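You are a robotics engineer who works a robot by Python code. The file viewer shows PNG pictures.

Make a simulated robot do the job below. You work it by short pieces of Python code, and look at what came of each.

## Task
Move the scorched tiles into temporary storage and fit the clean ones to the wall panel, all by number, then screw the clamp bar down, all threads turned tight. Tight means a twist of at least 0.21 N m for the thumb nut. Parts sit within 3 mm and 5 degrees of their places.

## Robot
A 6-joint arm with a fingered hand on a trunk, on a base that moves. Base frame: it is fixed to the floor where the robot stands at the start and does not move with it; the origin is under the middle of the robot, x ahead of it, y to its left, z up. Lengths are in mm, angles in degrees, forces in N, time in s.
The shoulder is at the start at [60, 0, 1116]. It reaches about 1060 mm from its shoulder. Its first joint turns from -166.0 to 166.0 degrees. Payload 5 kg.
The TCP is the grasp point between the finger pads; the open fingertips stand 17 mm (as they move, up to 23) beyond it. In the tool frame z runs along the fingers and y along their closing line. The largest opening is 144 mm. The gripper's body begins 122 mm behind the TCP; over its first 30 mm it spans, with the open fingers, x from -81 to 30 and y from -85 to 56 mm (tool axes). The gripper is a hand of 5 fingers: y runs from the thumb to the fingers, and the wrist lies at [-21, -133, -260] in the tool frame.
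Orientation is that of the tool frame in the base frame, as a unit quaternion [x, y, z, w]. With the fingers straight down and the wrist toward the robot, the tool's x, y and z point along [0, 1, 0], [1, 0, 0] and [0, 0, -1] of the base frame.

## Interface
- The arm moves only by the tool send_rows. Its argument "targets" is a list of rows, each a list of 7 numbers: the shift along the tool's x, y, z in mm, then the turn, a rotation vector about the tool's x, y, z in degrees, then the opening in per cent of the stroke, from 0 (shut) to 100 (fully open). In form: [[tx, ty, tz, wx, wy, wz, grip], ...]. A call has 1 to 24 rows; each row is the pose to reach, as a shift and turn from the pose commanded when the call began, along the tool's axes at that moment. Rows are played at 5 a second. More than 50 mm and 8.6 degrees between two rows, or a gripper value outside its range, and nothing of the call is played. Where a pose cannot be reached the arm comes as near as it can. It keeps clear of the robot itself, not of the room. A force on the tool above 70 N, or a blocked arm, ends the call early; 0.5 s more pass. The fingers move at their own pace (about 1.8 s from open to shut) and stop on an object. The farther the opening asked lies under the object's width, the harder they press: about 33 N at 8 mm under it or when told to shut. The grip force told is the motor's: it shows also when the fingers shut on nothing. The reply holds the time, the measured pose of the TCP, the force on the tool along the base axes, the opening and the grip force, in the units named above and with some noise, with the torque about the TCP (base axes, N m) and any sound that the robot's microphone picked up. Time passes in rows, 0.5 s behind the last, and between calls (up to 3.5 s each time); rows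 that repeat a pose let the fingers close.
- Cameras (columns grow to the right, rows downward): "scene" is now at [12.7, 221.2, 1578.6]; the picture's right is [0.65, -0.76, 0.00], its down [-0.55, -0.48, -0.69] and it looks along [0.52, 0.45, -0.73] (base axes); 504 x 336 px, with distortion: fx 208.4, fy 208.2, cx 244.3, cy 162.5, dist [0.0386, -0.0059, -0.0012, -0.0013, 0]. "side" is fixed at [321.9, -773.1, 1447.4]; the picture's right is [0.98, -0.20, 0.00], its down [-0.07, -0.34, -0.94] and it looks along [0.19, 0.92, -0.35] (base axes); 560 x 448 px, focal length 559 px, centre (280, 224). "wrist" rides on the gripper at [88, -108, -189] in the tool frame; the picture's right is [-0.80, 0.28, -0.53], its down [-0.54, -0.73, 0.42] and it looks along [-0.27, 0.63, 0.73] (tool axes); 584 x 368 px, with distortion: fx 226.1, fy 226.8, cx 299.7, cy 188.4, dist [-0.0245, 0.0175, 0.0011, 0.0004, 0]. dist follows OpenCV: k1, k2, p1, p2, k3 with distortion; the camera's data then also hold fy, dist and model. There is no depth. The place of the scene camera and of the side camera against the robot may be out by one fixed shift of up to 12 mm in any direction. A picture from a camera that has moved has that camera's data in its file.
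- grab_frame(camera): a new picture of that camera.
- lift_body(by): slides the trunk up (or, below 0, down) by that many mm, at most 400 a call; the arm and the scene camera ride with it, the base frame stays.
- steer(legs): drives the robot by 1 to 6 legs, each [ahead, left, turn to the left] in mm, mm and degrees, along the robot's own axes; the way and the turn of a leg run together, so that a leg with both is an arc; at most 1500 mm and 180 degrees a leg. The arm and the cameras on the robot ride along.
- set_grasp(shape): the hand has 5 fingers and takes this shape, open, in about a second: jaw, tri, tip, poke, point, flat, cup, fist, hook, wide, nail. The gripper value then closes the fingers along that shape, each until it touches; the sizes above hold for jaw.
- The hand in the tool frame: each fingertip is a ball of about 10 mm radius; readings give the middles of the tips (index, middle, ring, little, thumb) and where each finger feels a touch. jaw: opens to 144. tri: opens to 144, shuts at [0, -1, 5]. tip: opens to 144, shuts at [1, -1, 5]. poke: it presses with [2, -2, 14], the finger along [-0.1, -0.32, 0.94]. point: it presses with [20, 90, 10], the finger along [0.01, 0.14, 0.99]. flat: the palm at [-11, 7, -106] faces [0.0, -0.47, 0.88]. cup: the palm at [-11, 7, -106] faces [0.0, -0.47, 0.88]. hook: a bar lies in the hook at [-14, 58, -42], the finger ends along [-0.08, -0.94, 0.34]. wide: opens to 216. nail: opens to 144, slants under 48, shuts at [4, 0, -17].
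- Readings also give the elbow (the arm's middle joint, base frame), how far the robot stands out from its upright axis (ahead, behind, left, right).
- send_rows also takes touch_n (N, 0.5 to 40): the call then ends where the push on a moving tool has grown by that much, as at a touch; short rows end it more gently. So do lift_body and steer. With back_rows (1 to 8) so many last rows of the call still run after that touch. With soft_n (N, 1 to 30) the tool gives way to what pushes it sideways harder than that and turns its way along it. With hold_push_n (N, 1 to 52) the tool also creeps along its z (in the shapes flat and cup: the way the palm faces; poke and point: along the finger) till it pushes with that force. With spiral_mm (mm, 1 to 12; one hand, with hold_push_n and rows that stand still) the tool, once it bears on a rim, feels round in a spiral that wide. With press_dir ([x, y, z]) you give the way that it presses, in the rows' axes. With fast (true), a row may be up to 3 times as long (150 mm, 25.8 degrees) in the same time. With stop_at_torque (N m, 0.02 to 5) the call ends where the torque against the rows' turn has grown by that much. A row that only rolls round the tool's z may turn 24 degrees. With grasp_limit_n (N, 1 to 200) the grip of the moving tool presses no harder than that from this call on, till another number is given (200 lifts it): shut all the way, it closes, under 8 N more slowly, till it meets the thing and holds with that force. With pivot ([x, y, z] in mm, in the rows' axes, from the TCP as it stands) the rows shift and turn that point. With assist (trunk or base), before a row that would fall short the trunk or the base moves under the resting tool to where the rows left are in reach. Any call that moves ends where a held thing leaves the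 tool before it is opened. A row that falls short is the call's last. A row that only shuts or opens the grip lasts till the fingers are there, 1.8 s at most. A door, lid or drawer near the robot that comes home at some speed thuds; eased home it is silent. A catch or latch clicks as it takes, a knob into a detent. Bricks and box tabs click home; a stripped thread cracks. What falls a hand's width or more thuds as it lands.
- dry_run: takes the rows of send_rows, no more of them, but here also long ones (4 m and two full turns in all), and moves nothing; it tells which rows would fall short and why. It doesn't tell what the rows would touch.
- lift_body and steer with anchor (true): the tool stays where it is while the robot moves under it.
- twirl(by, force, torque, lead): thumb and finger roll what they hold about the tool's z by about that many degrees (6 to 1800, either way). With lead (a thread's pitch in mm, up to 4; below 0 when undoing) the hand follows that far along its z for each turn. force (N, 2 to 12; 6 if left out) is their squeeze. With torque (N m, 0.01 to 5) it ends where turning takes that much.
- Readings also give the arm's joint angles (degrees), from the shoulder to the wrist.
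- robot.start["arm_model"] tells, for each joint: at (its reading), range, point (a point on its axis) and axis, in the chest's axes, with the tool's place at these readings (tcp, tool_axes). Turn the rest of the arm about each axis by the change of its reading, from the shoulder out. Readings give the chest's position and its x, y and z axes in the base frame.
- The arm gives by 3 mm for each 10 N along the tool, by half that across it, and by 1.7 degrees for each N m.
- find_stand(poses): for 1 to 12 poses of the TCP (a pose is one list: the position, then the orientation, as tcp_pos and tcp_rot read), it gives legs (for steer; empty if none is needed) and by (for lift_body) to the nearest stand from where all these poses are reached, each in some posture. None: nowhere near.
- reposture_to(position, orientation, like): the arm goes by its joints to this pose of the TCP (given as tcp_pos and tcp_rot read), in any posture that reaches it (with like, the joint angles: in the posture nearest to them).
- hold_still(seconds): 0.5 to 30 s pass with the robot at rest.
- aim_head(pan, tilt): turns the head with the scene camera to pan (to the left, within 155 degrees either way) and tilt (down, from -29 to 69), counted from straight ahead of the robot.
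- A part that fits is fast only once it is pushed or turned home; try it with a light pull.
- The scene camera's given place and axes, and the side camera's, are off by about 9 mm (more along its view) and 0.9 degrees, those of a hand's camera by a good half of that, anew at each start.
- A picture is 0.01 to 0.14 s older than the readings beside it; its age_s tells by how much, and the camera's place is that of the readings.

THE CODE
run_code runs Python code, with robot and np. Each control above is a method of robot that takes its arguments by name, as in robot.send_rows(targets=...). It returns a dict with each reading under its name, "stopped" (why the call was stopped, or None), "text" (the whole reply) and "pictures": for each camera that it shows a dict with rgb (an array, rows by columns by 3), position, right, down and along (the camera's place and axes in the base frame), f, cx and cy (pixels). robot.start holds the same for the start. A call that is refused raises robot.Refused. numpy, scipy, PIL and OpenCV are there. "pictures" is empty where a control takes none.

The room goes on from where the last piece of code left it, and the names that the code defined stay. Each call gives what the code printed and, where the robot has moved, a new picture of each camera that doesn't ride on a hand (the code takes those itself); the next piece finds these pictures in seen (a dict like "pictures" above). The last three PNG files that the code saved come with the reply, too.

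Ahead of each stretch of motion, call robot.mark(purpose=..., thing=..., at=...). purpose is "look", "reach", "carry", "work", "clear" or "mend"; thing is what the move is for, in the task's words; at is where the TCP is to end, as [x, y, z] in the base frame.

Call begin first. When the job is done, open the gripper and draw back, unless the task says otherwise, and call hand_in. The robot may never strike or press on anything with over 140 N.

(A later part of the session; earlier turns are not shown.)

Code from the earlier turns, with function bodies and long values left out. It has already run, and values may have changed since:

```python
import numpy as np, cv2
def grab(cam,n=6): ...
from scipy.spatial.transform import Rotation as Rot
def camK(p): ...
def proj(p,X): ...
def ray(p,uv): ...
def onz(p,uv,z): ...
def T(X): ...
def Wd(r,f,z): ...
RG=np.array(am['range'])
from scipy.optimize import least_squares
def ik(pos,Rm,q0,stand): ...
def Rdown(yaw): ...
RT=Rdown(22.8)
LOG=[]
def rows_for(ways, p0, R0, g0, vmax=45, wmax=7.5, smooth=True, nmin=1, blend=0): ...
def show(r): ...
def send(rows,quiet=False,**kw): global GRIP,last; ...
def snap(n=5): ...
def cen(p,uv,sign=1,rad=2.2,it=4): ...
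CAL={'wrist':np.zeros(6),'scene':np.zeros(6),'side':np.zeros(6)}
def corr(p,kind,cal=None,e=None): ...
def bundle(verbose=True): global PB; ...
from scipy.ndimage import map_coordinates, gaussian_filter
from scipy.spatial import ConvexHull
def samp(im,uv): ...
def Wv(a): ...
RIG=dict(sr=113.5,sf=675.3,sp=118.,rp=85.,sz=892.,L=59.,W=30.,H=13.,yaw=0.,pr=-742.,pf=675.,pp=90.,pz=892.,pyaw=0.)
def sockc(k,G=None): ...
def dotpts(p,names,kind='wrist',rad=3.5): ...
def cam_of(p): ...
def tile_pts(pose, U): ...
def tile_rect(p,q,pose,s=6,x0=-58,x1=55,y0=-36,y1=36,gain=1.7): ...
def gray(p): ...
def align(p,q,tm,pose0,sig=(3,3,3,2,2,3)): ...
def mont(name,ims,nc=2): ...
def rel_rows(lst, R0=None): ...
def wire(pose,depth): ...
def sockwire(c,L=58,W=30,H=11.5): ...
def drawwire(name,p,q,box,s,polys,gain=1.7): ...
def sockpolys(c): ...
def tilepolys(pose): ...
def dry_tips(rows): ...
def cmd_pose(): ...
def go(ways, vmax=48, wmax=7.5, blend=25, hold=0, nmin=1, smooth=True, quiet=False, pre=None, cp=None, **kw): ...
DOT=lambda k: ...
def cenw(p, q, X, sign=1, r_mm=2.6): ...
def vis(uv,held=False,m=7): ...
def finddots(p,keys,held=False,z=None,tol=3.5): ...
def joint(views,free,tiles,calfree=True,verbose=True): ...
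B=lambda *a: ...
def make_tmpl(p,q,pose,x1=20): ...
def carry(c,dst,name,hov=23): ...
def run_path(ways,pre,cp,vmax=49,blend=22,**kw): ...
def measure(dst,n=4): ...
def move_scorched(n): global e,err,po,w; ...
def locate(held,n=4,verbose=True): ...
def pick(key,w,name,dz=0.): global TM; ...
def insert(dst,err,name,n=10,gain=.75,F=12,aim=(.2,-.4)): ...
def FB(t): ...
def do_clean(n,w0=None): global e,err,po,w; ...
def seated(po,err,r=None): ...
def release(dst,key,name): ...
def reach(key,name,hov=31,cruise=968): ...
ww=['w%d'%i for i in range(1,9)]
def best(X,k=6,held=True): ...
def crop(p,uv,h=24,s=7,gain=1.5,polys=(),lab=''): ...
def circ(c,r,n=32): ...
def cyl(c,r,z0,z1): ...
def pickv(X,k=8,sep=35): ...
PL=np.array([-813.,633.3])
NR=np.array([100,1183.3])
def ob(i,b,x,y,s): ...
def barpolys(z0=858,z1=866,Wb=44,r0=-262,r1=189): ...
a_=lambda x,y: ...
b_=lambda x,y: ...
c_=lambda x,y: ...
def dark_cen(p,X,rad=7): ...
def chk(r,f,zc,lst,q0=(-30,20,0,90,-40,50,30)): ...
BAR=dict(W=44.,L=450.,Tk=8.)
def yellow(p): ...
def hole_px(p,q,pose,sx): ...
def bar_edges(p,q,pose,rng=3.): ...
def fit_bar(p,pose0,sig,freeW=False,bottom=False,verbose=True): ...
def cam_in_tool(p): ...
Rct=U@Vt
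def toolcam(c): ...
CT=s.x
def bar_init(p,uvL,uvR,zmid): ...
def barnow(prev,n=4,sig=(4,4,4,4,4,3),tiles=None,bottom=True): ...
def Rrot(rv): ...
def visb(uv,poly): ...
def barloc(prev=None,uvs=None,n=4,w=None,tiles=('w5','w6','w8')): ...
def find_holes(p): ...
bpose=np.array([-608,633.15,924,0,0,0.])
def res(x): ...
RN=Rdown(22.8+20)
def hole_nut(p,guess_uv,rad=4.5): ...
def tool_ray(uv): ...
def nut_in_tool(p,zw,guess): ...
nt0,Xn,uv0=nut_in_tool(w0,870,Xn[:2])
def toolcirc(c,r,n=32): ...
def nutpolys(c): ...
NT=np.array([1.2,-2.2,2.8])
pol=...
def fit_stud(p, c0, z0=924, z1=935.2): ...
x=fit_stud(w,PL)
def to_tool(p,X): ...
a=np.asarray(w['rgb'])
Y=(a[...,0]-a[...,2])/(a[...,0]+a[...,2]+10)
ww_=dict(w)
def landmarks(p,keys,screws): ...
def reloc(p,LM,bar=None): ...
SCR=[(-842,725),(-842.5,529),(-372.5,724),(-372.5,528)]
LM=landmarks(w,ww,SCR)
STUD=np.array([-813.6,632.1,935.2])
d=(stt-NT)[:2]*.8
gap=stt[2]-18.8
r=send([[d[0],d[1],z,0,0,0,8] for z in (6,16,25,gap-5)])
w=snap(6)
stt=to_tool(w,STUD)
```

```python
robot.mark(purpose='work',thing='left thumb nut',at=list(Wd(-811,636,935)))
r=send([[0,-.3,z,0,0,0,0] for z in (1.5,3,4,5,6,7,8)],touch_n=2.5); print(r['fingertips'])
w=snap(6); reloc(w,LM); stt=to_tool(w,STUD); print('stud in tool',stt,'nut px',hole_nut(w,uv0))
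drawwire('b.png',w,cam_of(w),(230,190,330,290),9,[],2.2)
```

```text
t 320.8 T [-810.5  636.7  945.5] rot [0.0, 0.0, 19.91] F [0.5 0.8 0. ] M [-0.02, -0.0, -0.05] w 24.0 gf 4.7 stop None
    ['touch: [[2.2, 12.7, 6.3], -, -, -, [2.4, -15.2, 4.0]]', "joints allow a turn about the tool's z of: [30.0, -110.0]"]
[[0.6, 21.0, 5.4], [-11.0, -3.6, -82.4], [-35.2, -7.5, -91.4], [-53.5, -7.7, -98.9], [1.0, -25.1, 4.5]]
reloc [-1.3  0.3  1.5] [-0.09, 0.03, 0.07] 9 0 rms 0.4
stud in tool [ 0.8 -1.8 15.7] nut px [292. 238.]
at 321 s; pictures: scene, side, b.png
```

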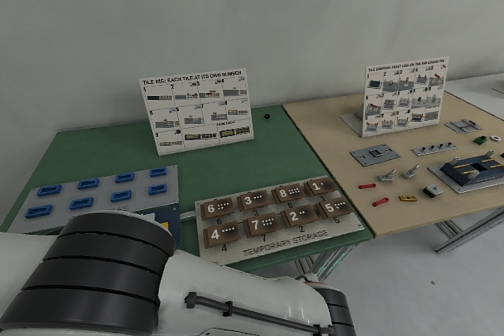

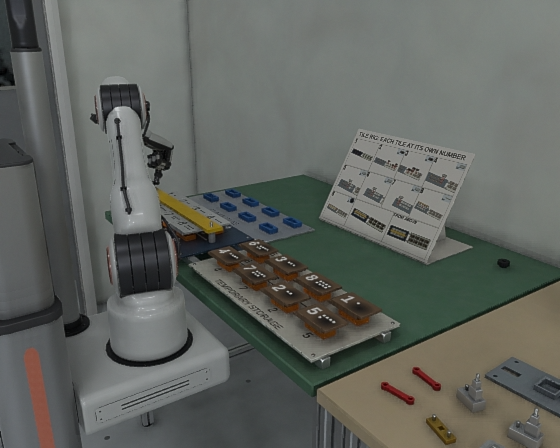

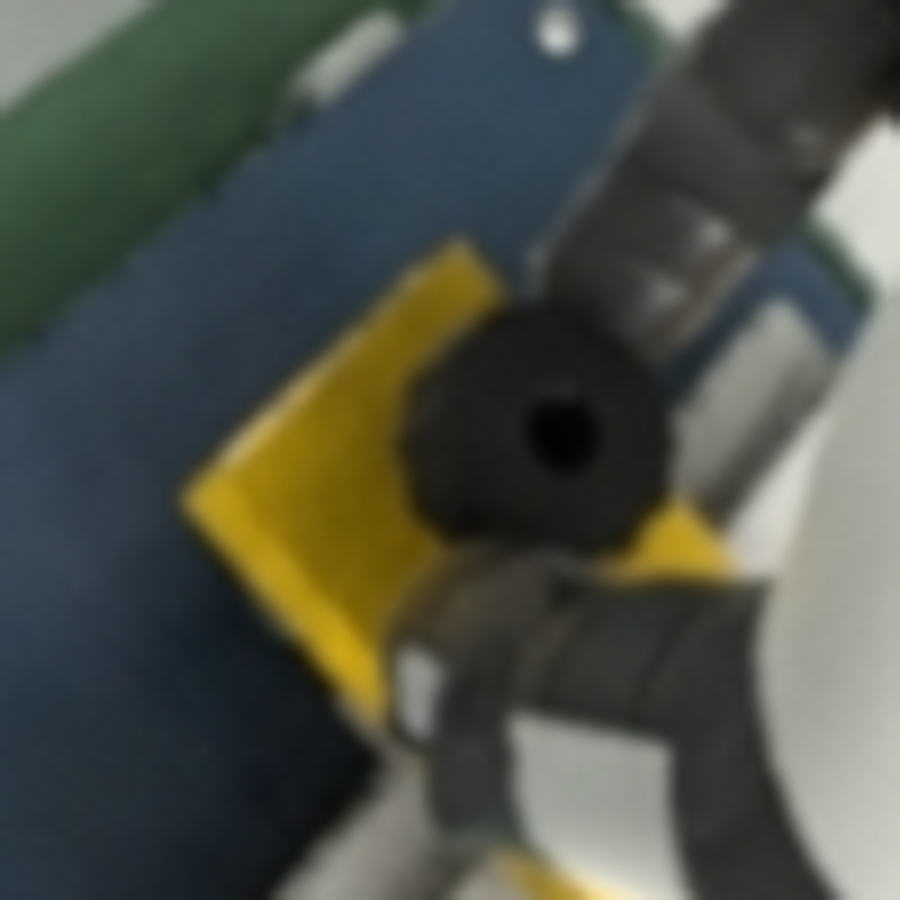

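```python
r=send([[0,0,0,0,0,0,0]]*4,hold_push_n=3); print(r['fingertips'])
w=snap(6); reloc(w,LM); stt=to_tool(w,STUD); print('stud in tool',stt,'nut px',hole_nut(w,uv0))
drawwire('b.png',w,cam_of(w),(230,190,330,290),9,[],2.2)
```

```text
t 322.1 T [-810.8  637.2  941.9] rot [0.1, 0.06, 19.91] F [ 0.9 -0.5  3. ] M [-0.01, 0.03, -0.03] w 23.6 gf 9.3 stop None
    ['mean force: [0.68, -0.29, 1.32]', 'touch: [[2.3, 12.8, 5.9], -, -, -, [1.6, -16.3, 3.9]]', "joints allow a turn about the tool's z of: [30.0, -110.0]"]
[[0.6, 21.0, 5.4], [-11.0, -3.6, -82.4], [-35.2, -7.5, -91.4], [-53.5, -7.7, -98.9], [-0.4, -25.3, 4.2]]
reloc [-1.5 -0.6  2.3] [-0.09, 0.03, 0.05] 9 0 rms 0.61
stud in tool [ 1.6 -1.9 12.2] nut px [292.3 237.7]
at 322 s; pictures: scene, side, b.png
```

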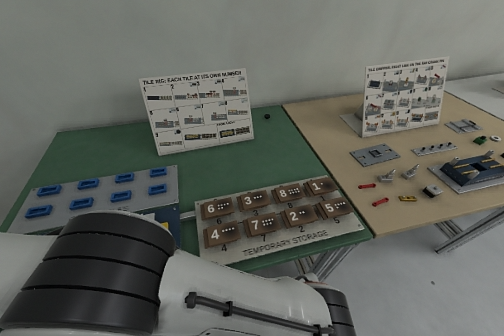

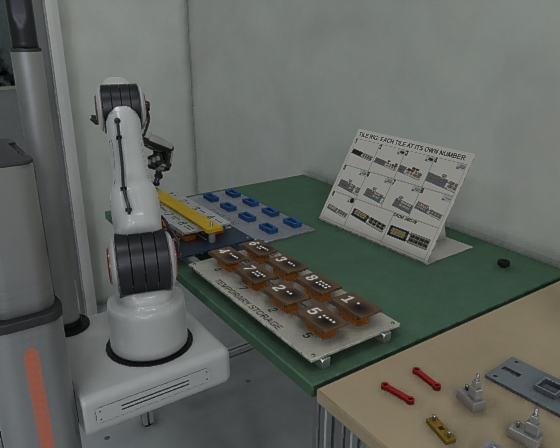

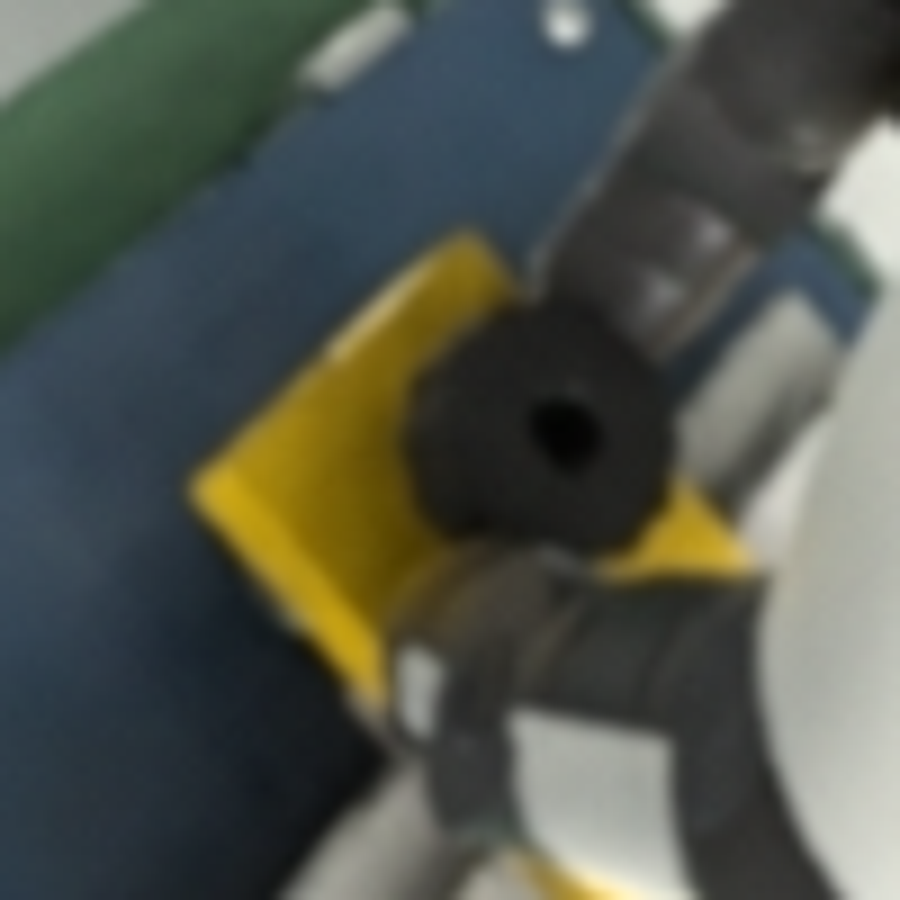

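```python
def nut_world(w,guess=(292,238)):
    uv=hole_nut(w,guess); c,v=ray(cam_of(w),[uv]); c=T(c); v=T(v[0]); t=((STUD[:2]-c[:2])@v[:2])/(v[:2]@v[:2]); return c+t*v,uv
print('before',nut_world(w))
r=robot.twirl(by=540,force=7,torque=0.3,lead=1.25); last=r; show(r); print(r['fingertips'])
GRIP=r['grip_width']/1.44
w=snap(6); reloc(w,LM); print('stud in tool',to_tool(w,STUD),'nut',nut_world(w))
drawwire('b.png',w,cam_of(w),(230,190,330,290),9,[],2.2)
```

```text
before (array([-813.5,  632.1,  945.3]), array([292.3, 237.7]))
t 350.4 T [-810.3  636.   939.1] rot [0.0, 0.0, 19.81] F [-1.1  0.  -0.6] M [0.02, 0.0, 0.0] w 31.0 gf 0.1 stop None
    ['fingers rolled: 543.0', 'strokes: 14']
[[7.8, 24.9, 6.4], [-11.8, -5.3, -70.9], [-35.7, -8.8, -83.1], [-51.8, -8.7, -91.7], [-5.5, -26.5, 4.2]]
reloc [-1.1 -1.2  2.5] [-0.09, 0.06, 0.03] 9 0 rms 0.51
stud in tool [ 0.9 -1.4  9.1] nut (array([-813.6,  632.1,  943.2]), array([293.5, 237.1]))
at 350 s; pictures: scene, side, b.png
```

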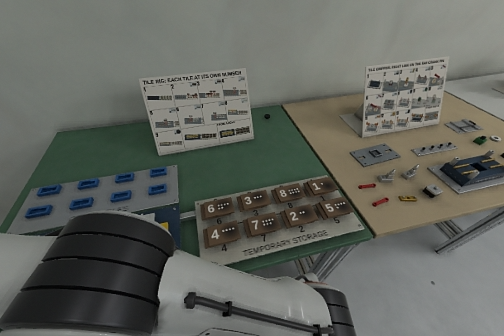

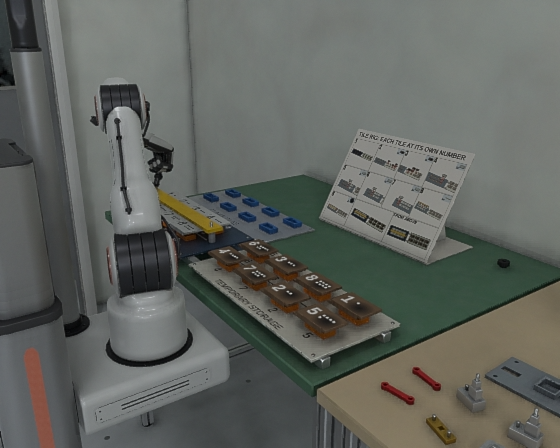

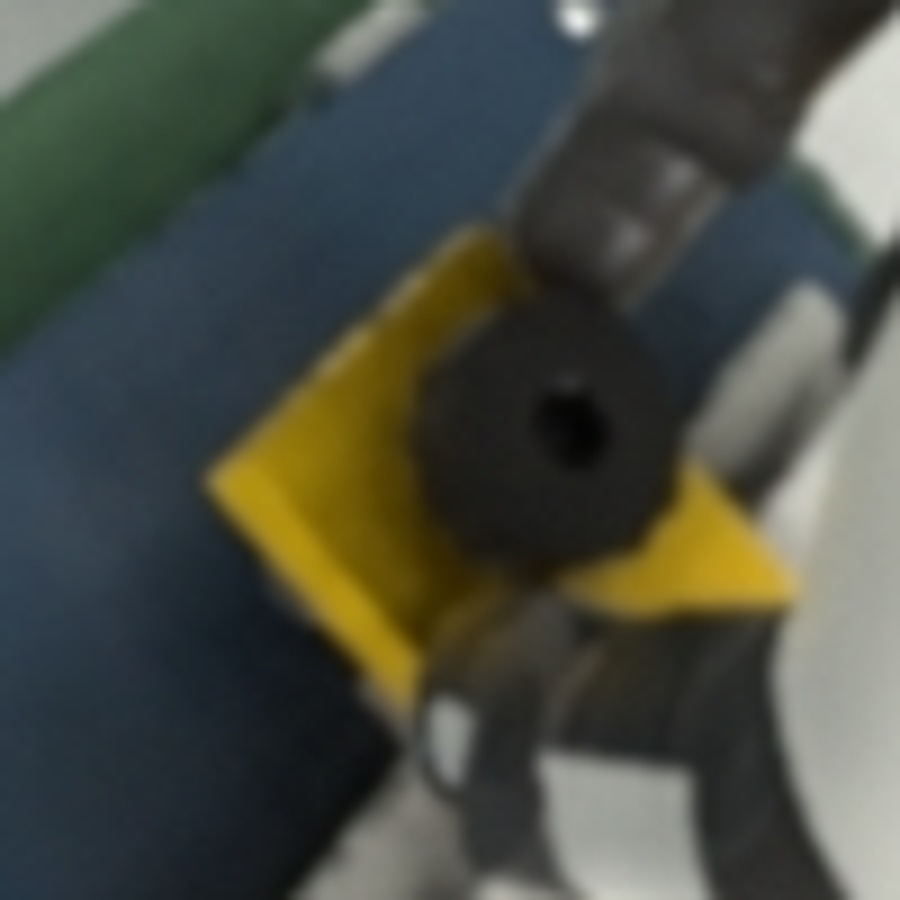

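```python
r=robot.twirl(by=1200,force=8,torque=0.3,lead=0.65); last=r; show(r); print(r['fingertips'])
GRIP=r['grip_width']/1.44
w=snap(6); reloc(w,LM); print('stud in tool',to_tool(w,STUD),'nut',nut_world(w))
drawwire('b.png',w,cam_of(w),(230,190,330,290),9,[],2.2)
```

```text
t 411.2 T [-812.9  638.   937. ] rot [-0.06, 0.51, 3.03] F [0.2 0.  0.5] M [-0.03, 0.02, 0.0] w 54.8 gf 0.0 stop None
    ['mean force: [-0.01, -0.31, 0.23]', 'fingers rolled: 580.0', 'strokes: 15']
[[-0.3, 36.7, 5.2], [-11.5, -5.1, -67.7], [-34.9, -9.3, -78.4], [-51.5, -12.6, -88.5], [-1.2, -38.7, 4.7]]
reloc [-0.8  0.4  0.9] [-0.06, 0.04, 0.08] 5 0 rms 0.49
stud in tool [-1.4 -3.7  6.1] nut (array([-813.5,  632. ,  942.5]), array([296. , 239.9]))
at 411 s; pictures: scene, side, b.png
```

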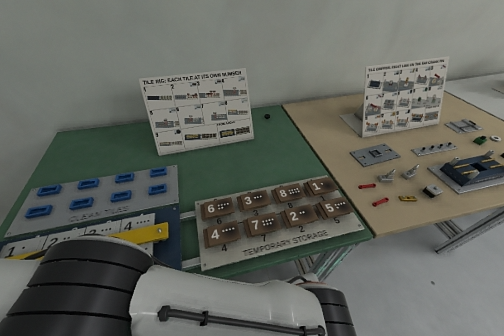

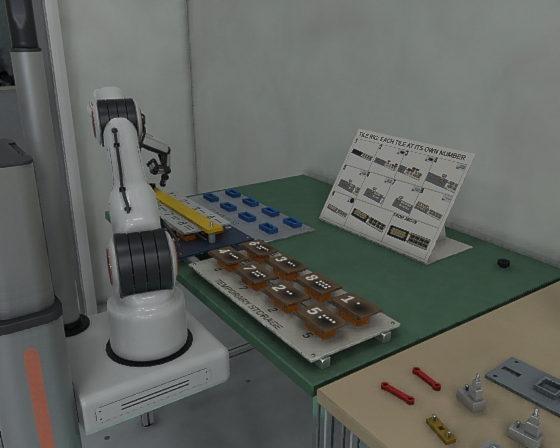

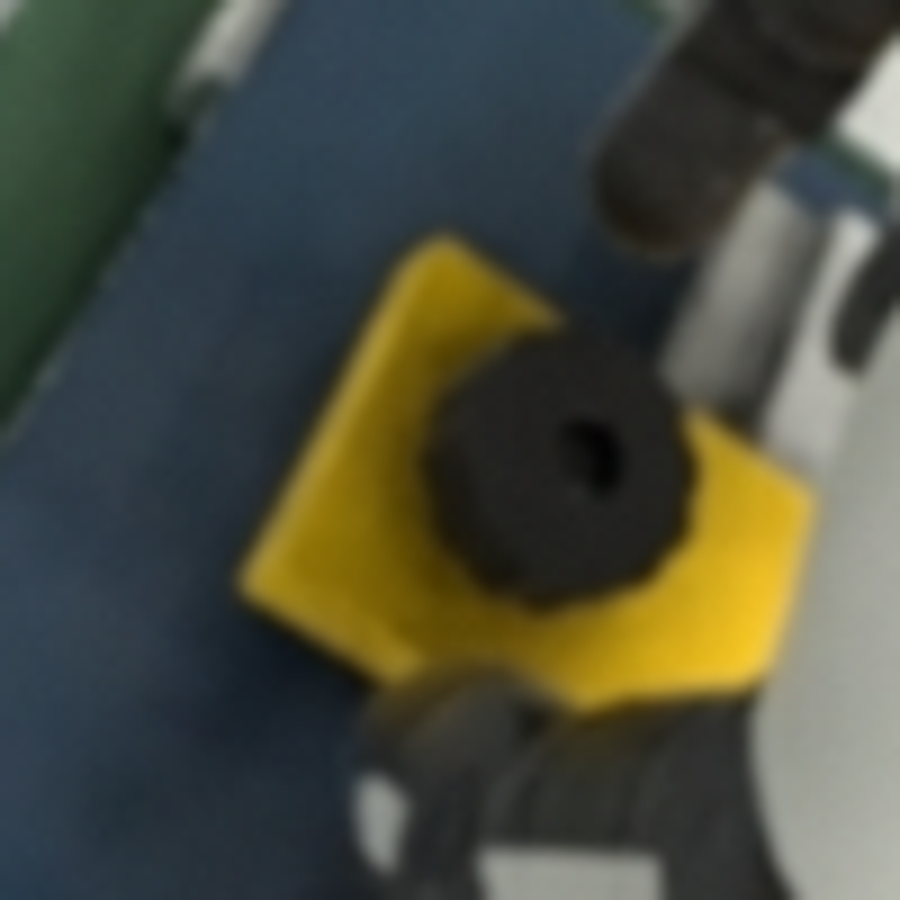

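```python
print(last['text']); print({k:v for k,v in last.items() if k not in('text','pictures')}.keys())
def fit_nut(p,c,z0,R=14.7,th=10,free=(2,),verbose=True):
    q=cam_of(p); a=np.asarray(p['rgb'],float); G=np.log(a.max(2)+5); x=np.array([c[0],c[1],z0,R,th],float); ts=np.arange(-5,5.01,.25)
    ang=np.linspace(0,2*np.pi,72,endpoint=False)
    def pts(x): return np.r_[proj(q,Wv(np.c_[x[0]+x[3]*np.cos(ang),x[1]+x[3]*np.sin(ang),x[2]+0*ang])),proj(q,Wv(np.c_[x[0]+x[3]*np.cos(ang),x[1]+x[3]*np.sin(ang),x[2]-x[4]+0*ang]))]
    g=a.max(2)
    for it in range(3):
        P_=pts(x); h=ConvexHull(P_).vertices; E=[]
        for k,i in enumerate(h):
            t=P_[h[(k+1)%len(h)]]-P_[h[k-1]]; n=np.array([t[1],-t[0]])/np.linalg.norm(t); n*=np.sign(n@(P_[i]-P_.mean(0)))
            pr=samp(g,P_[i]+ts[:,None]*n); gr=np.gradient(gaussian_filter(pr,2)); gr[np.abs(ts)>3]=0; j=np.argmax(gr)
            if gr[j]>1.5 and abs(ts[j])<2.8 and pr[max(j-9,0)]<30 and pr[min(j+8,40)]>42: E.append((i,n,P_[i]+ts[j]*n))
        def res(y):
            xx=x.copy(); xx[list(free)]=y; Q=pts(xx); return np.array([(Q[i]-m)@n for i,n,m in E])/.4
        s=least_squares(res,x[list(free)],loss='soft_l1'); x[list(free)]=s.x
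    if verbose: print('nut',x.round(2).tolist(),len(E),'rms',np.sqrt(np.mean(s.fun**2)).round(2))
    return x
xn=fit_nut(w,STUD,941,free=(2,3))
drawwire('b.png',w,cam_of(w),(260,210,330,280),13,cyl(STUD,xn[3],xn[2]-10,xn[2])+cyl(STUD,4,xn[2],xn[2]),2.6)
wprev=w
```

```text
clock: 411.2
tcp_pos: [273.1, 996.6, 937.0]
tcp_rot: [0.531, 0.847, 0.002, -0.004]
contact_force: [0.1, -0.2, 0.5]
mean force: [-0.01, -0.31, 0.23]
torque: [0.01, 0.04, 0.0]
grip_width: 54.8
grip_force: 0.0
shape: tip
fingertips: [[-0.3, 36.7, 5.2], [-11.5, -5.1, -67.7], [-34.9, -9.3, -78.4], [-51.5, -12.6, -88.5], [-1.2, -38.7, 4.7]]
joint angles: [-76.1, 46.1, 0.0, 52.4, -62.0, 86.1, 56.7]
elbow: [226.3, 505.7, 1219.7]
trunk travel left (down, up): [-412.0, 178.0]
robot x, y, heading: [213.3, 203.8, 22.7]
stands out: [429.0, 319.0, 803.0, 319.0]
chest position: [215.2, 207.0, 1001.8]
chest axes: [[0.9227, 0.3855, -0.0002], [-0.3855, 0.9227, -0.0025], [-0.0007, 0.0024, 1.0]]
head pan, tilt: [-15.0, 46.1]
fingers rolled: 580.0
strokes: 15
dict_keys(['stopped', 'clock', 'tcp_pos', 'tcp_rot', 'contact_force', 'mean force', 'torque', 'grip_width', 'grip_force', 'shape', 'fingertips', 'joint angles', 'elbow', 'trunk travel left (down, up)', 'robot x, y, heading', 'stands out', 'chest position', 'chest axes', 'head pan, tilt', 'fingers rolled', 'strokes'])
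nut [-813.6, 632.1, 940.06, 14.17, 10.0] 38 rms 1.1
at 411 s; pictures: b.png
```

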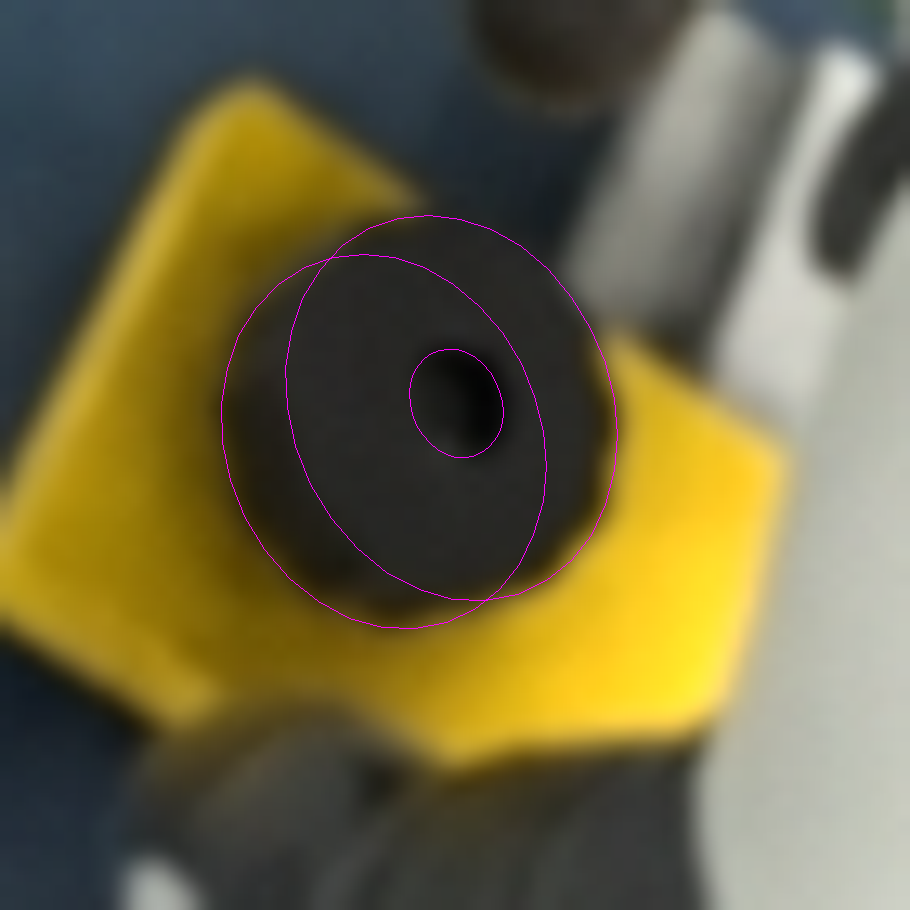

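```python
stt=to_tool(w,STUD); d=(stt[:2]-[.6,-1.9])*.85; print(d)
PIV=[float(stt[0]),float(stt[1]),0.]
# unwind 9 degrees about the nut while narrowing the fingers
Rz=lambda a:Rot.from_euler('z',a,degrees=True).as_matrix()
end=np.r_[stt[:2],0]-Rz(-9)@np.r_[stt[:2]-d,0]
r=send([[end[0]*t,end[1]*t,-1.6*t,0,0,-9*t,38-9*t] for t in (.5,1)])
r=send([[0,0,0,0,0,0,0]]*2,grasp_limit_n=26); print(r['fingertips'])
w=snap(4); reloc(w,LM); stt=to_tool(w,STUD); print('stud in tool',stt)
```

```text
[-1.7 -1.5]
t 412.1 T [-810.9  635.6  936. ] rot [0.06, 0.32, 12.17] F [ 0.6  0.2 -0.1] M [-0.04, -0.0, 0.01] w 46.0 gf 0.6 stop None
    ["joints allow a turn about the tool's z of: [30.0, -120.0]"]
t 414.2 T [-811.4  635.5  936.2] rot [0.16, 0.38, 12.17] F [ 0.1 -0.9  0.2] M [0.02, 0.04, 0.03] w 23.3 gf 25.9 stop None
    ['mean force: [-0.21, -0.04, -0.05]', 'touch: [[-0.6, 14.1, 6.2], -, -, -, [0.4, -16.3, 4.5]]', "joints allow a turn about the tool's z of: [30.0, -120.0]"]
[[1.5, 19.8, 4.7], [-11.9, -4.8, -79.9], [-35.1, -8.8, -90.0], [-51.4, -8.8, -97.7], [0.1, -23.6, 4.4]]
reloc [-0.4 -1.   1.4] [-0.23, 0.11, 0.24] 9 0 rms 0.84
stud in tool [ 0.6 -1.4  6.8]
at 414 s; pictures: scene, side
```

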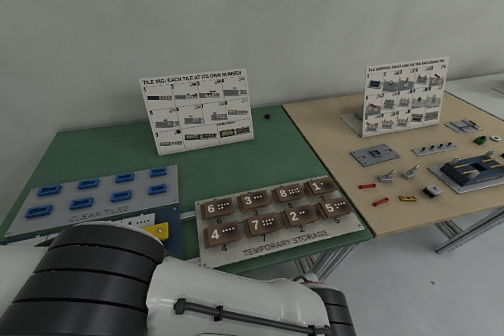

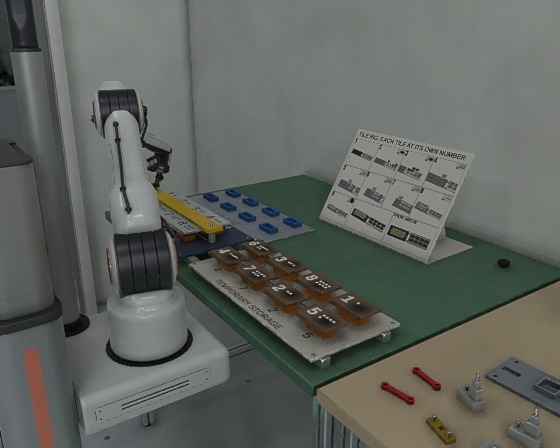

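```python
import inspect
robot.mark(purpose='work',thing='left thumb nut',at=[float(x) for x in last['tcp_pos']])
rows=[[0,0,0,0,0,1.15*(i+1),0] for i in range(23)]
r=send(rows,stop_at_torque=0.27,pivot=[0.6,-1.4,0])
print(r['text'])
```

```text
t 420.5 T [-807.5  634.6  937.4] rot [-0.1, -0.06, -9.15] F [ 8.9 -3.2 -0.5] M [0.09, -0.03, 0.31] w 22.3 gf 25.9 stop stopped in row 20: the torque grew by the amount asked; the commanded pose is now the measured one
    ['touch: [[2.4, 13.8, 5.3], -, -, -, [1.5, -15.2, 3.4]]', "joints allow a turn about the tool's z of: [0.0, -140.0]", 'stopped in row 20: the torque grew by the amount asked; the commanded pose is now the measured one']
clock: 420.5
tcp_pos: [272.1, 990.3, 937.4]
tcp_rot: [0.618, 0.786, -0.001, 0.0]
contact_force: [0.5, -9.4, -0.5]
torque: [0.01, -0.09, 0.31]
grip_width: 22.3
grip_force: 25.9
shape: tip
fingertips: [[1.5, 19.8, 4.7], [-12.4, -3.5, -82.9], [-35.6, -6.4, -93.4], [-51.7, -8.0, -100.0], [-1.0, -22.3, 3.9]]
touch: [[2.4, 13.8, 5.3], -, -, -, [1.5, -15.2, 3.4]]
joint angles: [-77.1, 53.1, 0.0, 40.3, -69.0, 102.4, 57.0]
elbow: [217.3, 529.9, 1183.6]
joints allow a turn about the tool's z of: [0.0, -140.0]
trunk travel left (down, up): [-412.0, 178.0]
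robot x, y, heading: [213.3, 203.8, 22.7]
stands out: [417.0, 319.0, 827.0, 319.0]
chest position: [215.2, 206.5, 1001.8]
chest axes: [[0.9227, 0.3855, 0.0], [-0.3855, 0.9227, -0.002], [-0.0008, 0.0018, 1.0]]
head pan, tilt: [-15.0, 46.1]
stopped in row 20: the torque grew by the amount asked; the commanded pose is now the measured one
at 420 s; pictures: scene, side
```

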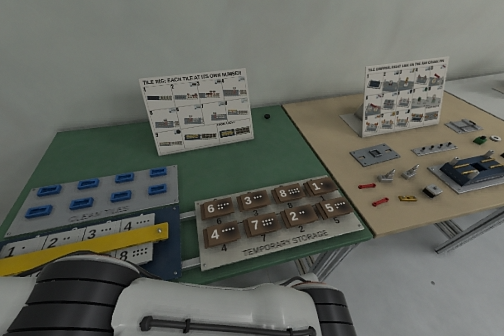

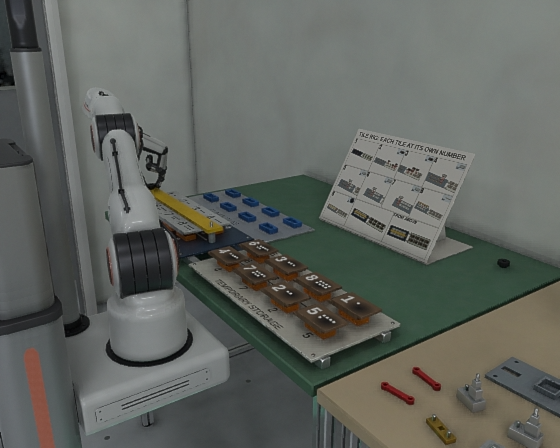

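```python
r=robot.hold_still(seconds=1.0); last=r; show(r); print(r['text'])
w=snap(5)
from PIL import Image
Image.fromarray(np.clip(w['rgb'],0,255).astype(np.uint8)).resize((1168,736),Image.LANCZOS).save('w.png')
s=grab('side',5)
Image.fromarray(np.clip(s['rgb'],0,255).astype(np.uint8)).crop((0,40,280,300)).resize((1120,1040),Image.LANCZOS).save('s.png')
print(STUD, PL)
for x in LOG[-4:]:
    print(x['clock'],T(x['tcp_pos']),T(x['contact_force']),x['torque'],x['joint angles'],x['stands out'])
```

```text
t 421.5 T [-807.3  634.5  937.4] rot [0.16, -0.03, -8.99] F [ 8.8 -2.8  0.4] M [0.1, -0.01, 0.3] w 22.8 gf 25.6 stop None
    ['mean force: [0.62, -8.94, 0.2]', 'touch: [[2.5, 15.2, 6.7], -, -, -, [1.9, -15.0, 3.9]]']
clock: 421.5
tcp_pos: [272.1, 990.1, 937.4]
tcp_rot: [0.617, 0.787, 0.001, 0.001]
contact_force: [0.8, -9.2, 0.4]
mean force: [0.62, -8.94, 0.2]
torque: [0.03, -0.1, 0.3]
grip_width: 22.8
grip_force: 25.6
shape: tip
fingertips: [[1.5, 19.8, 4.7], [-12.4, -3.5, -82.9], [-35.6, -6.4, -93.4], [-51.7, -8.0, -100.0], [-1.0, -22.3, 3.9]]
touch: [[2.5, 15.2, 6.7], -, -, -, [1.9, -15.0, 3.9]]
joint angles: [-77.1, 53.0, 0.0, 40.4, -69.0, 102.3, 57.0]
elbow: [217.1, 530.1, 1185.9]
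trunk travel left (down, up): [-412.0, 178.0]
robot x, y, heading: [213.3, 203.8, 22.7]
stands out: [417.0, 319.0, 827.0, 319.0]
chest position: [213.1, 207.7, 1001.4]
chest axes: [[0.9227, 0.3855, 0.0], [-0.3855, 0.9227, -0.0019], [-0.0008, 0.0018, 1.0]]
head pan, tilt: [-15.0, 46.1]
[-813.6  632.1  935.2] [-813.   633.3]
322.1 [-810.8  637.2  941.9] [ 0.9 -0.5  3. ] [0.02, 0.02, -0.03] [-74.2, 38.7, 0.0, 63.8, -53.8, 69.0, 48.9] [426.0, 319.0, 762.0, 319.0]
412.1 [-810.9  635.6  936. ] [ 0.6  0.2 -0.1] [-0.02, 0.04, 0.01] [-75.3, 41.4, 0.0, 60.1, -57.8, 75.9, 53.9] [423.0, 319.0, 780.0, 319.0]
414.2 [-811.4  635.5  936.2] [ 0.1 -0.9  0.2] [0.04, 0.0, 0.03] [-75.3, 41.4, 0.0, 60.1, -57.8, 75.9, 54.0] [422.0, 319.0, 780.0, 319.0]
420.5 [-807.5  634.6  937.4] [ 8.9 -3.2 -0.5] [0.01, -0.09, 0.31] [-77.1, 53.1, 0.0, 40.3, -69.0, 102.4, 57.0] [417.0, 319.0, 827.0, 319.0]
at 421 s; pictures: scene, side, w.png, s.png
```

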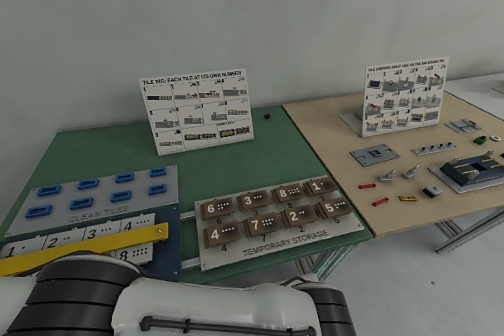

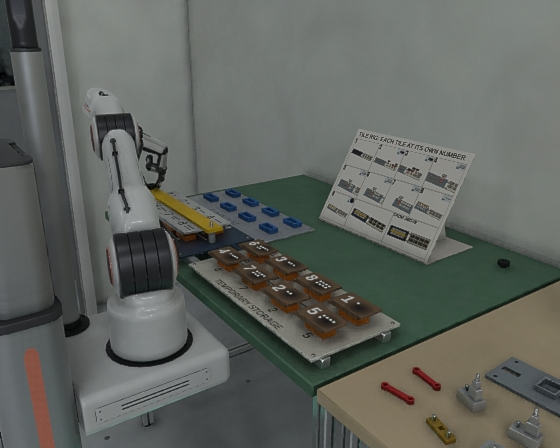

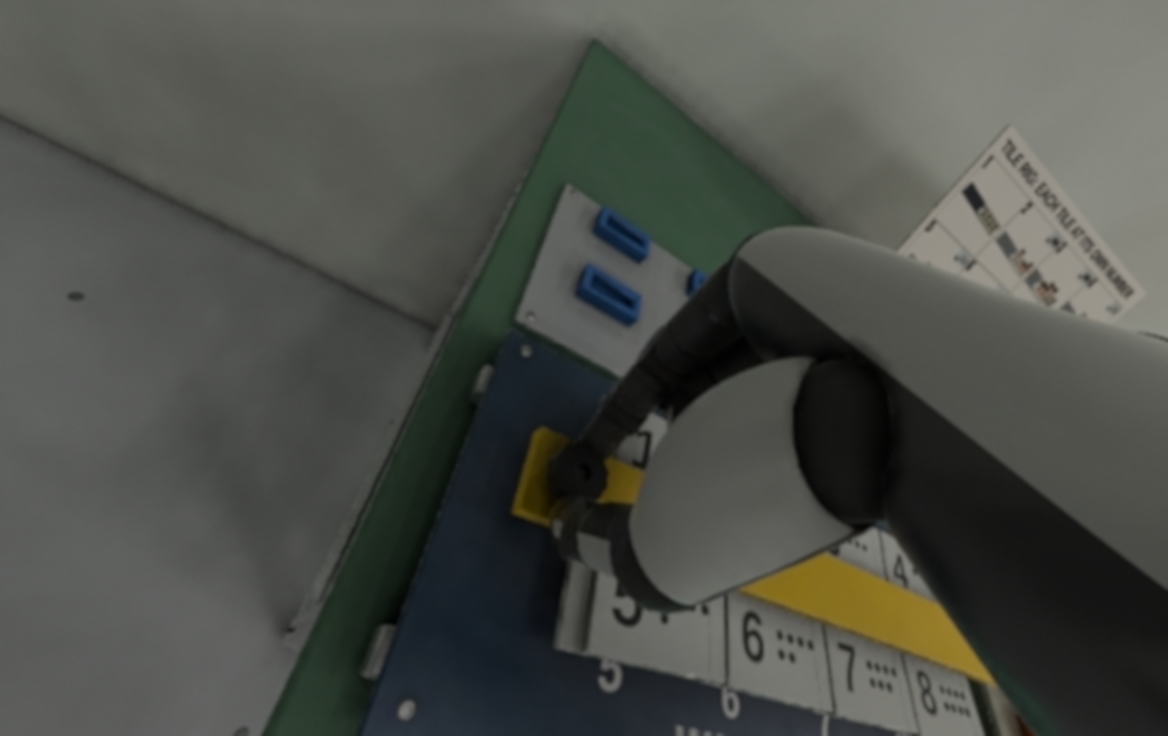

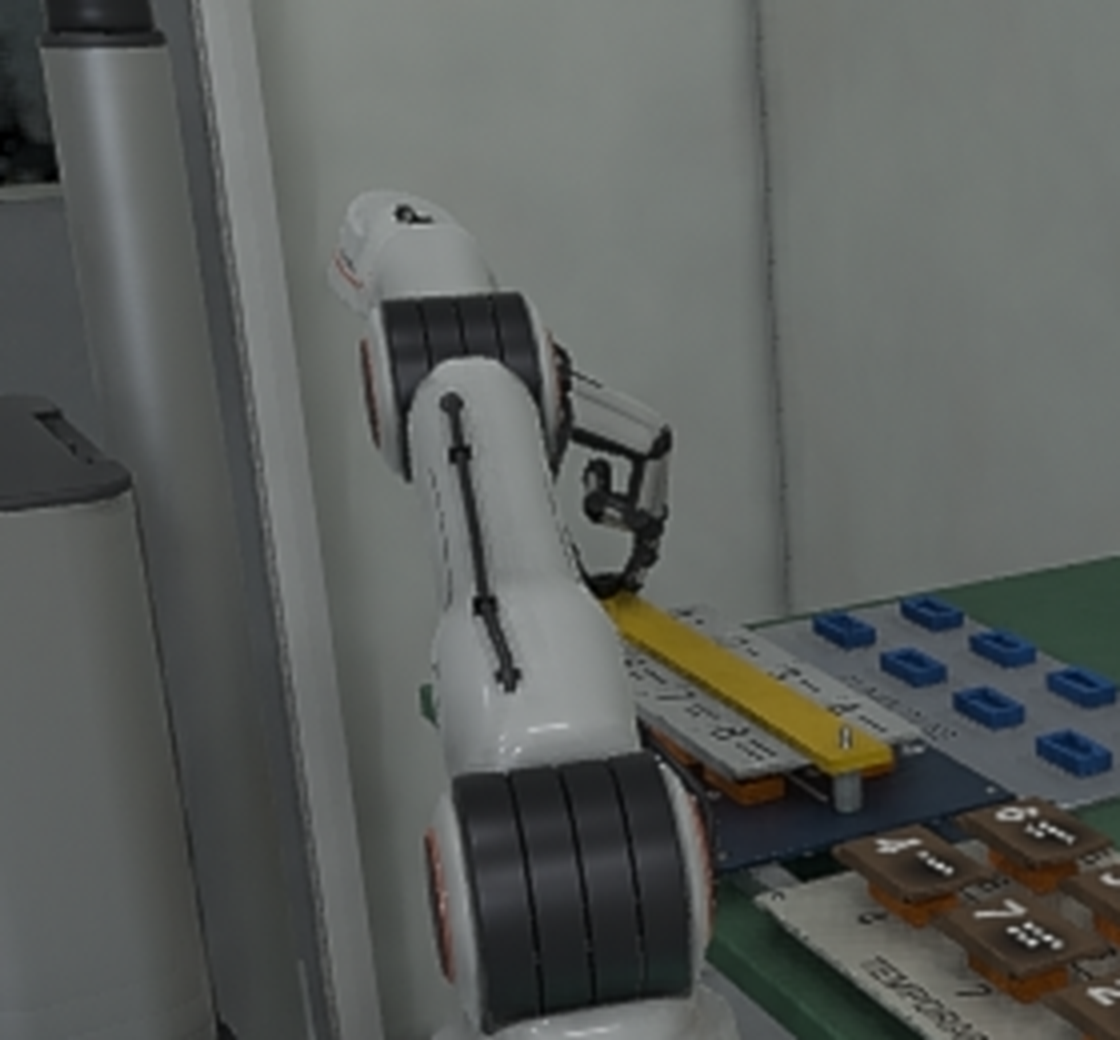

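```python
w['ev']=np.zeros(6)
q=cam_of(w)
for uv,z in [((5,60),0),((100,106),0),((205,158),0),((297,20),854),((400,108),854)]:
    print(uv,T(onz(q,[uv],z)[0]))
sc=grab('scene',5)
Image.fromarray(np.clip(sc['rgb'],0,255).astype(np.uint8)).crop((200,50,340,170)).resize((1120,960),Image.LANCZOS).save('sc.png')
Image.fromarray(np.clip(s['rgb'],0,255).astype(np.uint8)).crop((380,120,560,320)).resize((1080,1200),Image.LANCZOS).save('s.png')
print(CAL.keys())
```

```text
(5, 60) [-1786.5  1315.4     0. ]
(100, 106) [-1466.6  1316.3     0. ]
(205, 158) [-955.9 1314.4    0. ]
(297, 20) [-885.1 1289.   854. ]
(400, 108) [-448.1 1283.   854. ]
dict_keys(['wrist', 'scene', 'side'])
at 421 s; pictures: sc.png, s.png
```

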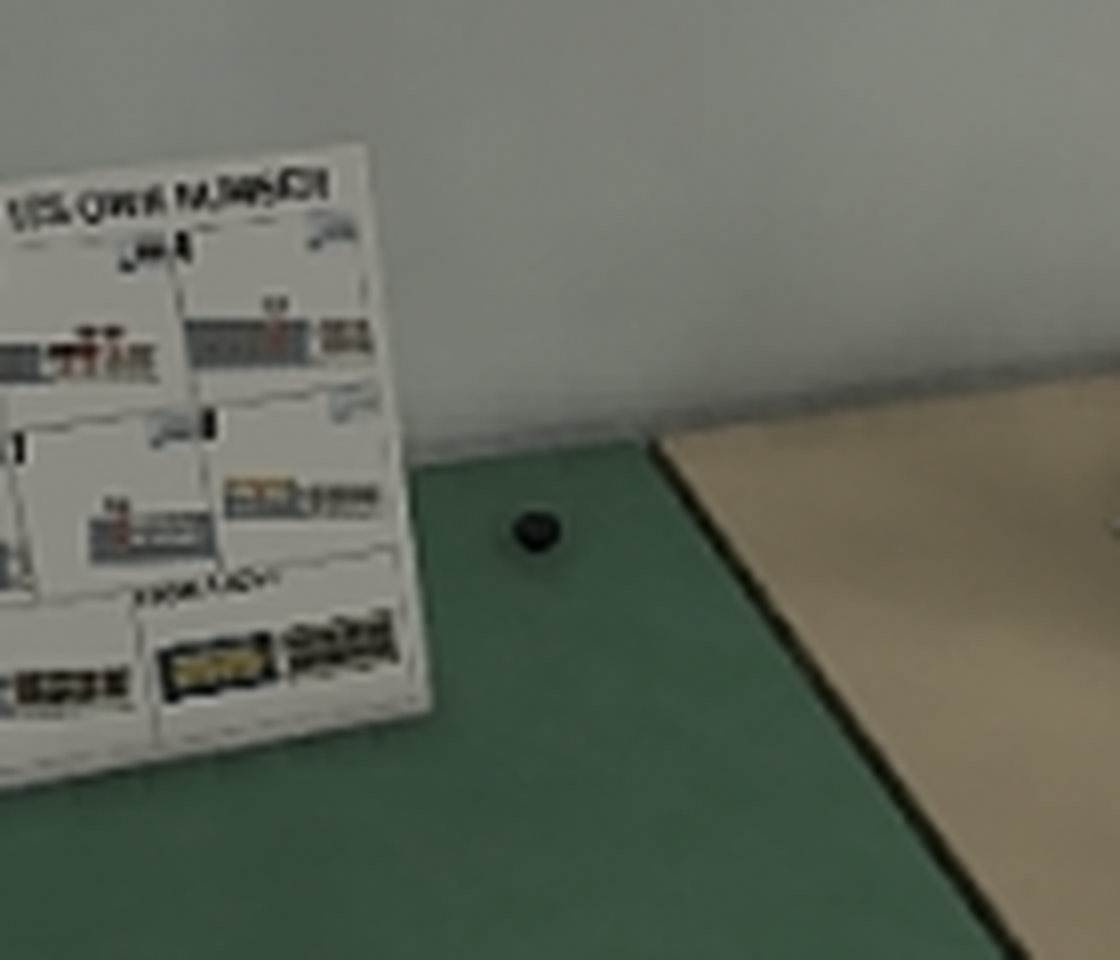

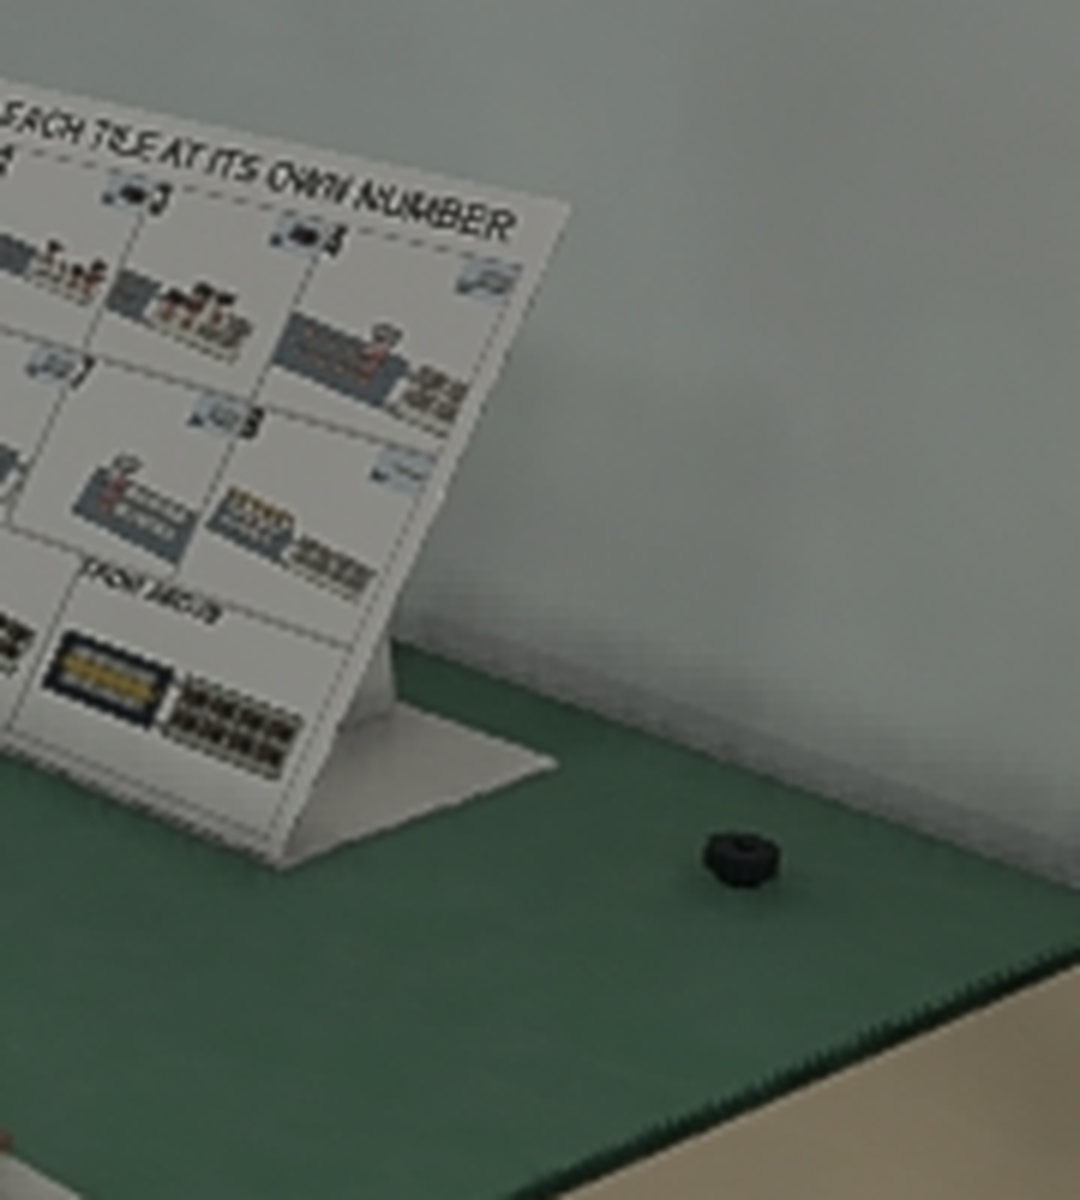

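```python
cp=cmd_pose(); print(T(cp[0]))
c=T(cp[0])
end1=Wd(c[0]+55,c[1]+20,992)
ways1=[(Wd(c[0],c[1],985),Rdown(22.8-5),29),(end1,Rdown(22.8-2),29)]
# check the second stretch first
rows2=rows_for([(Wd(72,985,975),RT,29),(Wd(NR[0],NR[1],898),RT,29)],end1,Rdown(22.8-2),29,49.5,7.5,True,1,70); print(len(rows2))
q0=last['joint angles']; stand=(last['chest position'][0],last['chest position'][1],last["robot x, y, heading"][2],last['chest position'][2])
for row in rows2[::2]+[rows2[-1]]:
    R0=Rdown(22.8-2); p=end1+R0@np.array(row[:3]); Rm=R0@Rot.from_rotvec(np.radians(row[3:6])).as_matrix()
    q0,e,pts=ik(p,Rm,q0,stand); print(T(p),q0.round(0),round(e,2))
print(RG)
```

```text
[-808.6  635.1  936.9]
24
[-735.3  662.4  991.6] [-73.  34.   0.  65. -63.  88.  57.] 0.0
[-653.   695.3  989.9] [-67.  22.   0.  83. -60.  78.  60.] 0.0
[-561.5  731.9  988. ] [-59.  11.   0.  97. -57.  68.  59.] 0.0
[-470.   768.4  986.2] [-49.   3.   0. 108. -53.  59.  54.] 0.0
[-378.5  805.   984.3] [-37.  -3.   0. 114. -46.  50.  44.] 0.0
[-287.   841.6  982.4] [-24.  -5.   0. 117. -36.  42.  29.] 0.0
[-195.5  878.1  980.5] [-10.  -4.   0. 115. -21.  37.   9.] 0.0
[-104.   914.7  978.6] [  3.   2.   0. 110.  -6.  36. -14.] 0.0
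[-12.5 951.3 976.7] [ 13.   9.   0. 101.   4.  40. -33.] 0.0
[ 61.9 999.7 967.6] [ 20.  20.   0.  88.   8.  44. -43.] 0.0
[  85.9 1083.1  936.9] [ 19.  36.   0.  68.   5.  48. -42.] 0.0
[  97.4 1165.1  905.1] [ 18.  57.   0.  38.  -2.  59. -39.] 0.0
[ 100.  1183.3  898. ] [ 18.  66.   0.  23.  -5.  66. -40.] 0.0
[[-164.  164.]
 [ -84.  118.]
 [   0.    0.]
 [   2.  147.]
 [-164.  164.]
 [-164.  164.]
 [-172.  172.]]
at 421 s; pictures: scene, side
```

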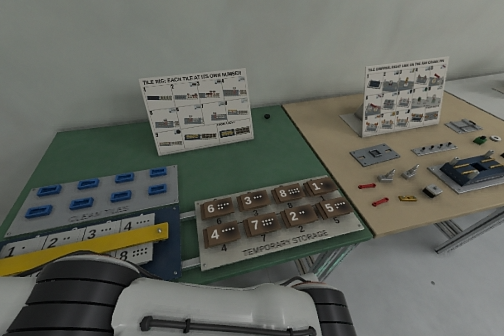

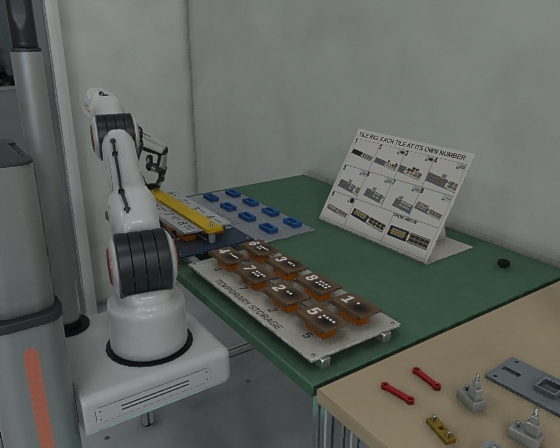

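```python
robot.mark(purpose='clear',thing='left thumb nut',at=[float(x) for x in end1])
ways1=[(Wd(c[0]+2,c[1],975),Rdown(22.8-2),29),(end1,RT,29)]
r=go(ways1,pre=[((0,0,0),29)],cp=cp,blend=14)
assert r['stopped'] is None
wl=snap(5)
hov=Wd(NR[0],NR[1],898)
robot.mark(purpose='reach',thing='right thumb nut',at=[float(x) for x in Wd(NR[0],NR[1],868)])
r=go([(Wd(72,985,975),RT,29),(hov,RT,29)],vmax=49.5,blend=70)
w=snap(6); w['ev']=np.zeros(6)
Image.fromarray(np.clip(wl['rgb'],0,255).astype(np.uint8)).resize((1168,736),Image.LANCZOS).save('wl.png')
Image.fromarray(np.clip(w['rgb'],0,255).astype(np.uint8)).resize((1168,736),Image.LANCZOS).save('w.png')
print(last['joint angles'],last['fingertips'])
```

```text
t 424.2 T [-753.4  654.8  992.2] rot [-0.19, 0.29, 0.2] F [0.9 0.1 0.6] M [-0.03, -0.02, 0.0] w 42.3 gf 0.0 stop None
    ["joints allow a turn about the tool's z of: [30.0, -140.0]"]
t 430.4 T [  99.4 1183.2  898.6] rot [-0.13, 0.19, 0.04] F [0.1 1.1 0.1] M [0.0, -0.02, -0.03] w 42.3 gf 0.1 stop None
    ["joints allow a turn about the tool's z of: [40.0, 0.0]"]
[17.7, 67.0, 0.0, 20.7, -5.7, 67.5, -39.8] [[0.3, 31.1, 5.9], [-11.7, -5.7, -67.1], [-35.3, -10.0, -79.0], [-51.2, -12.3, -88.0], [0.5, -31.1, 2.9]]
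at 430 s; pictures: scene, side, wl.png, w.png
```

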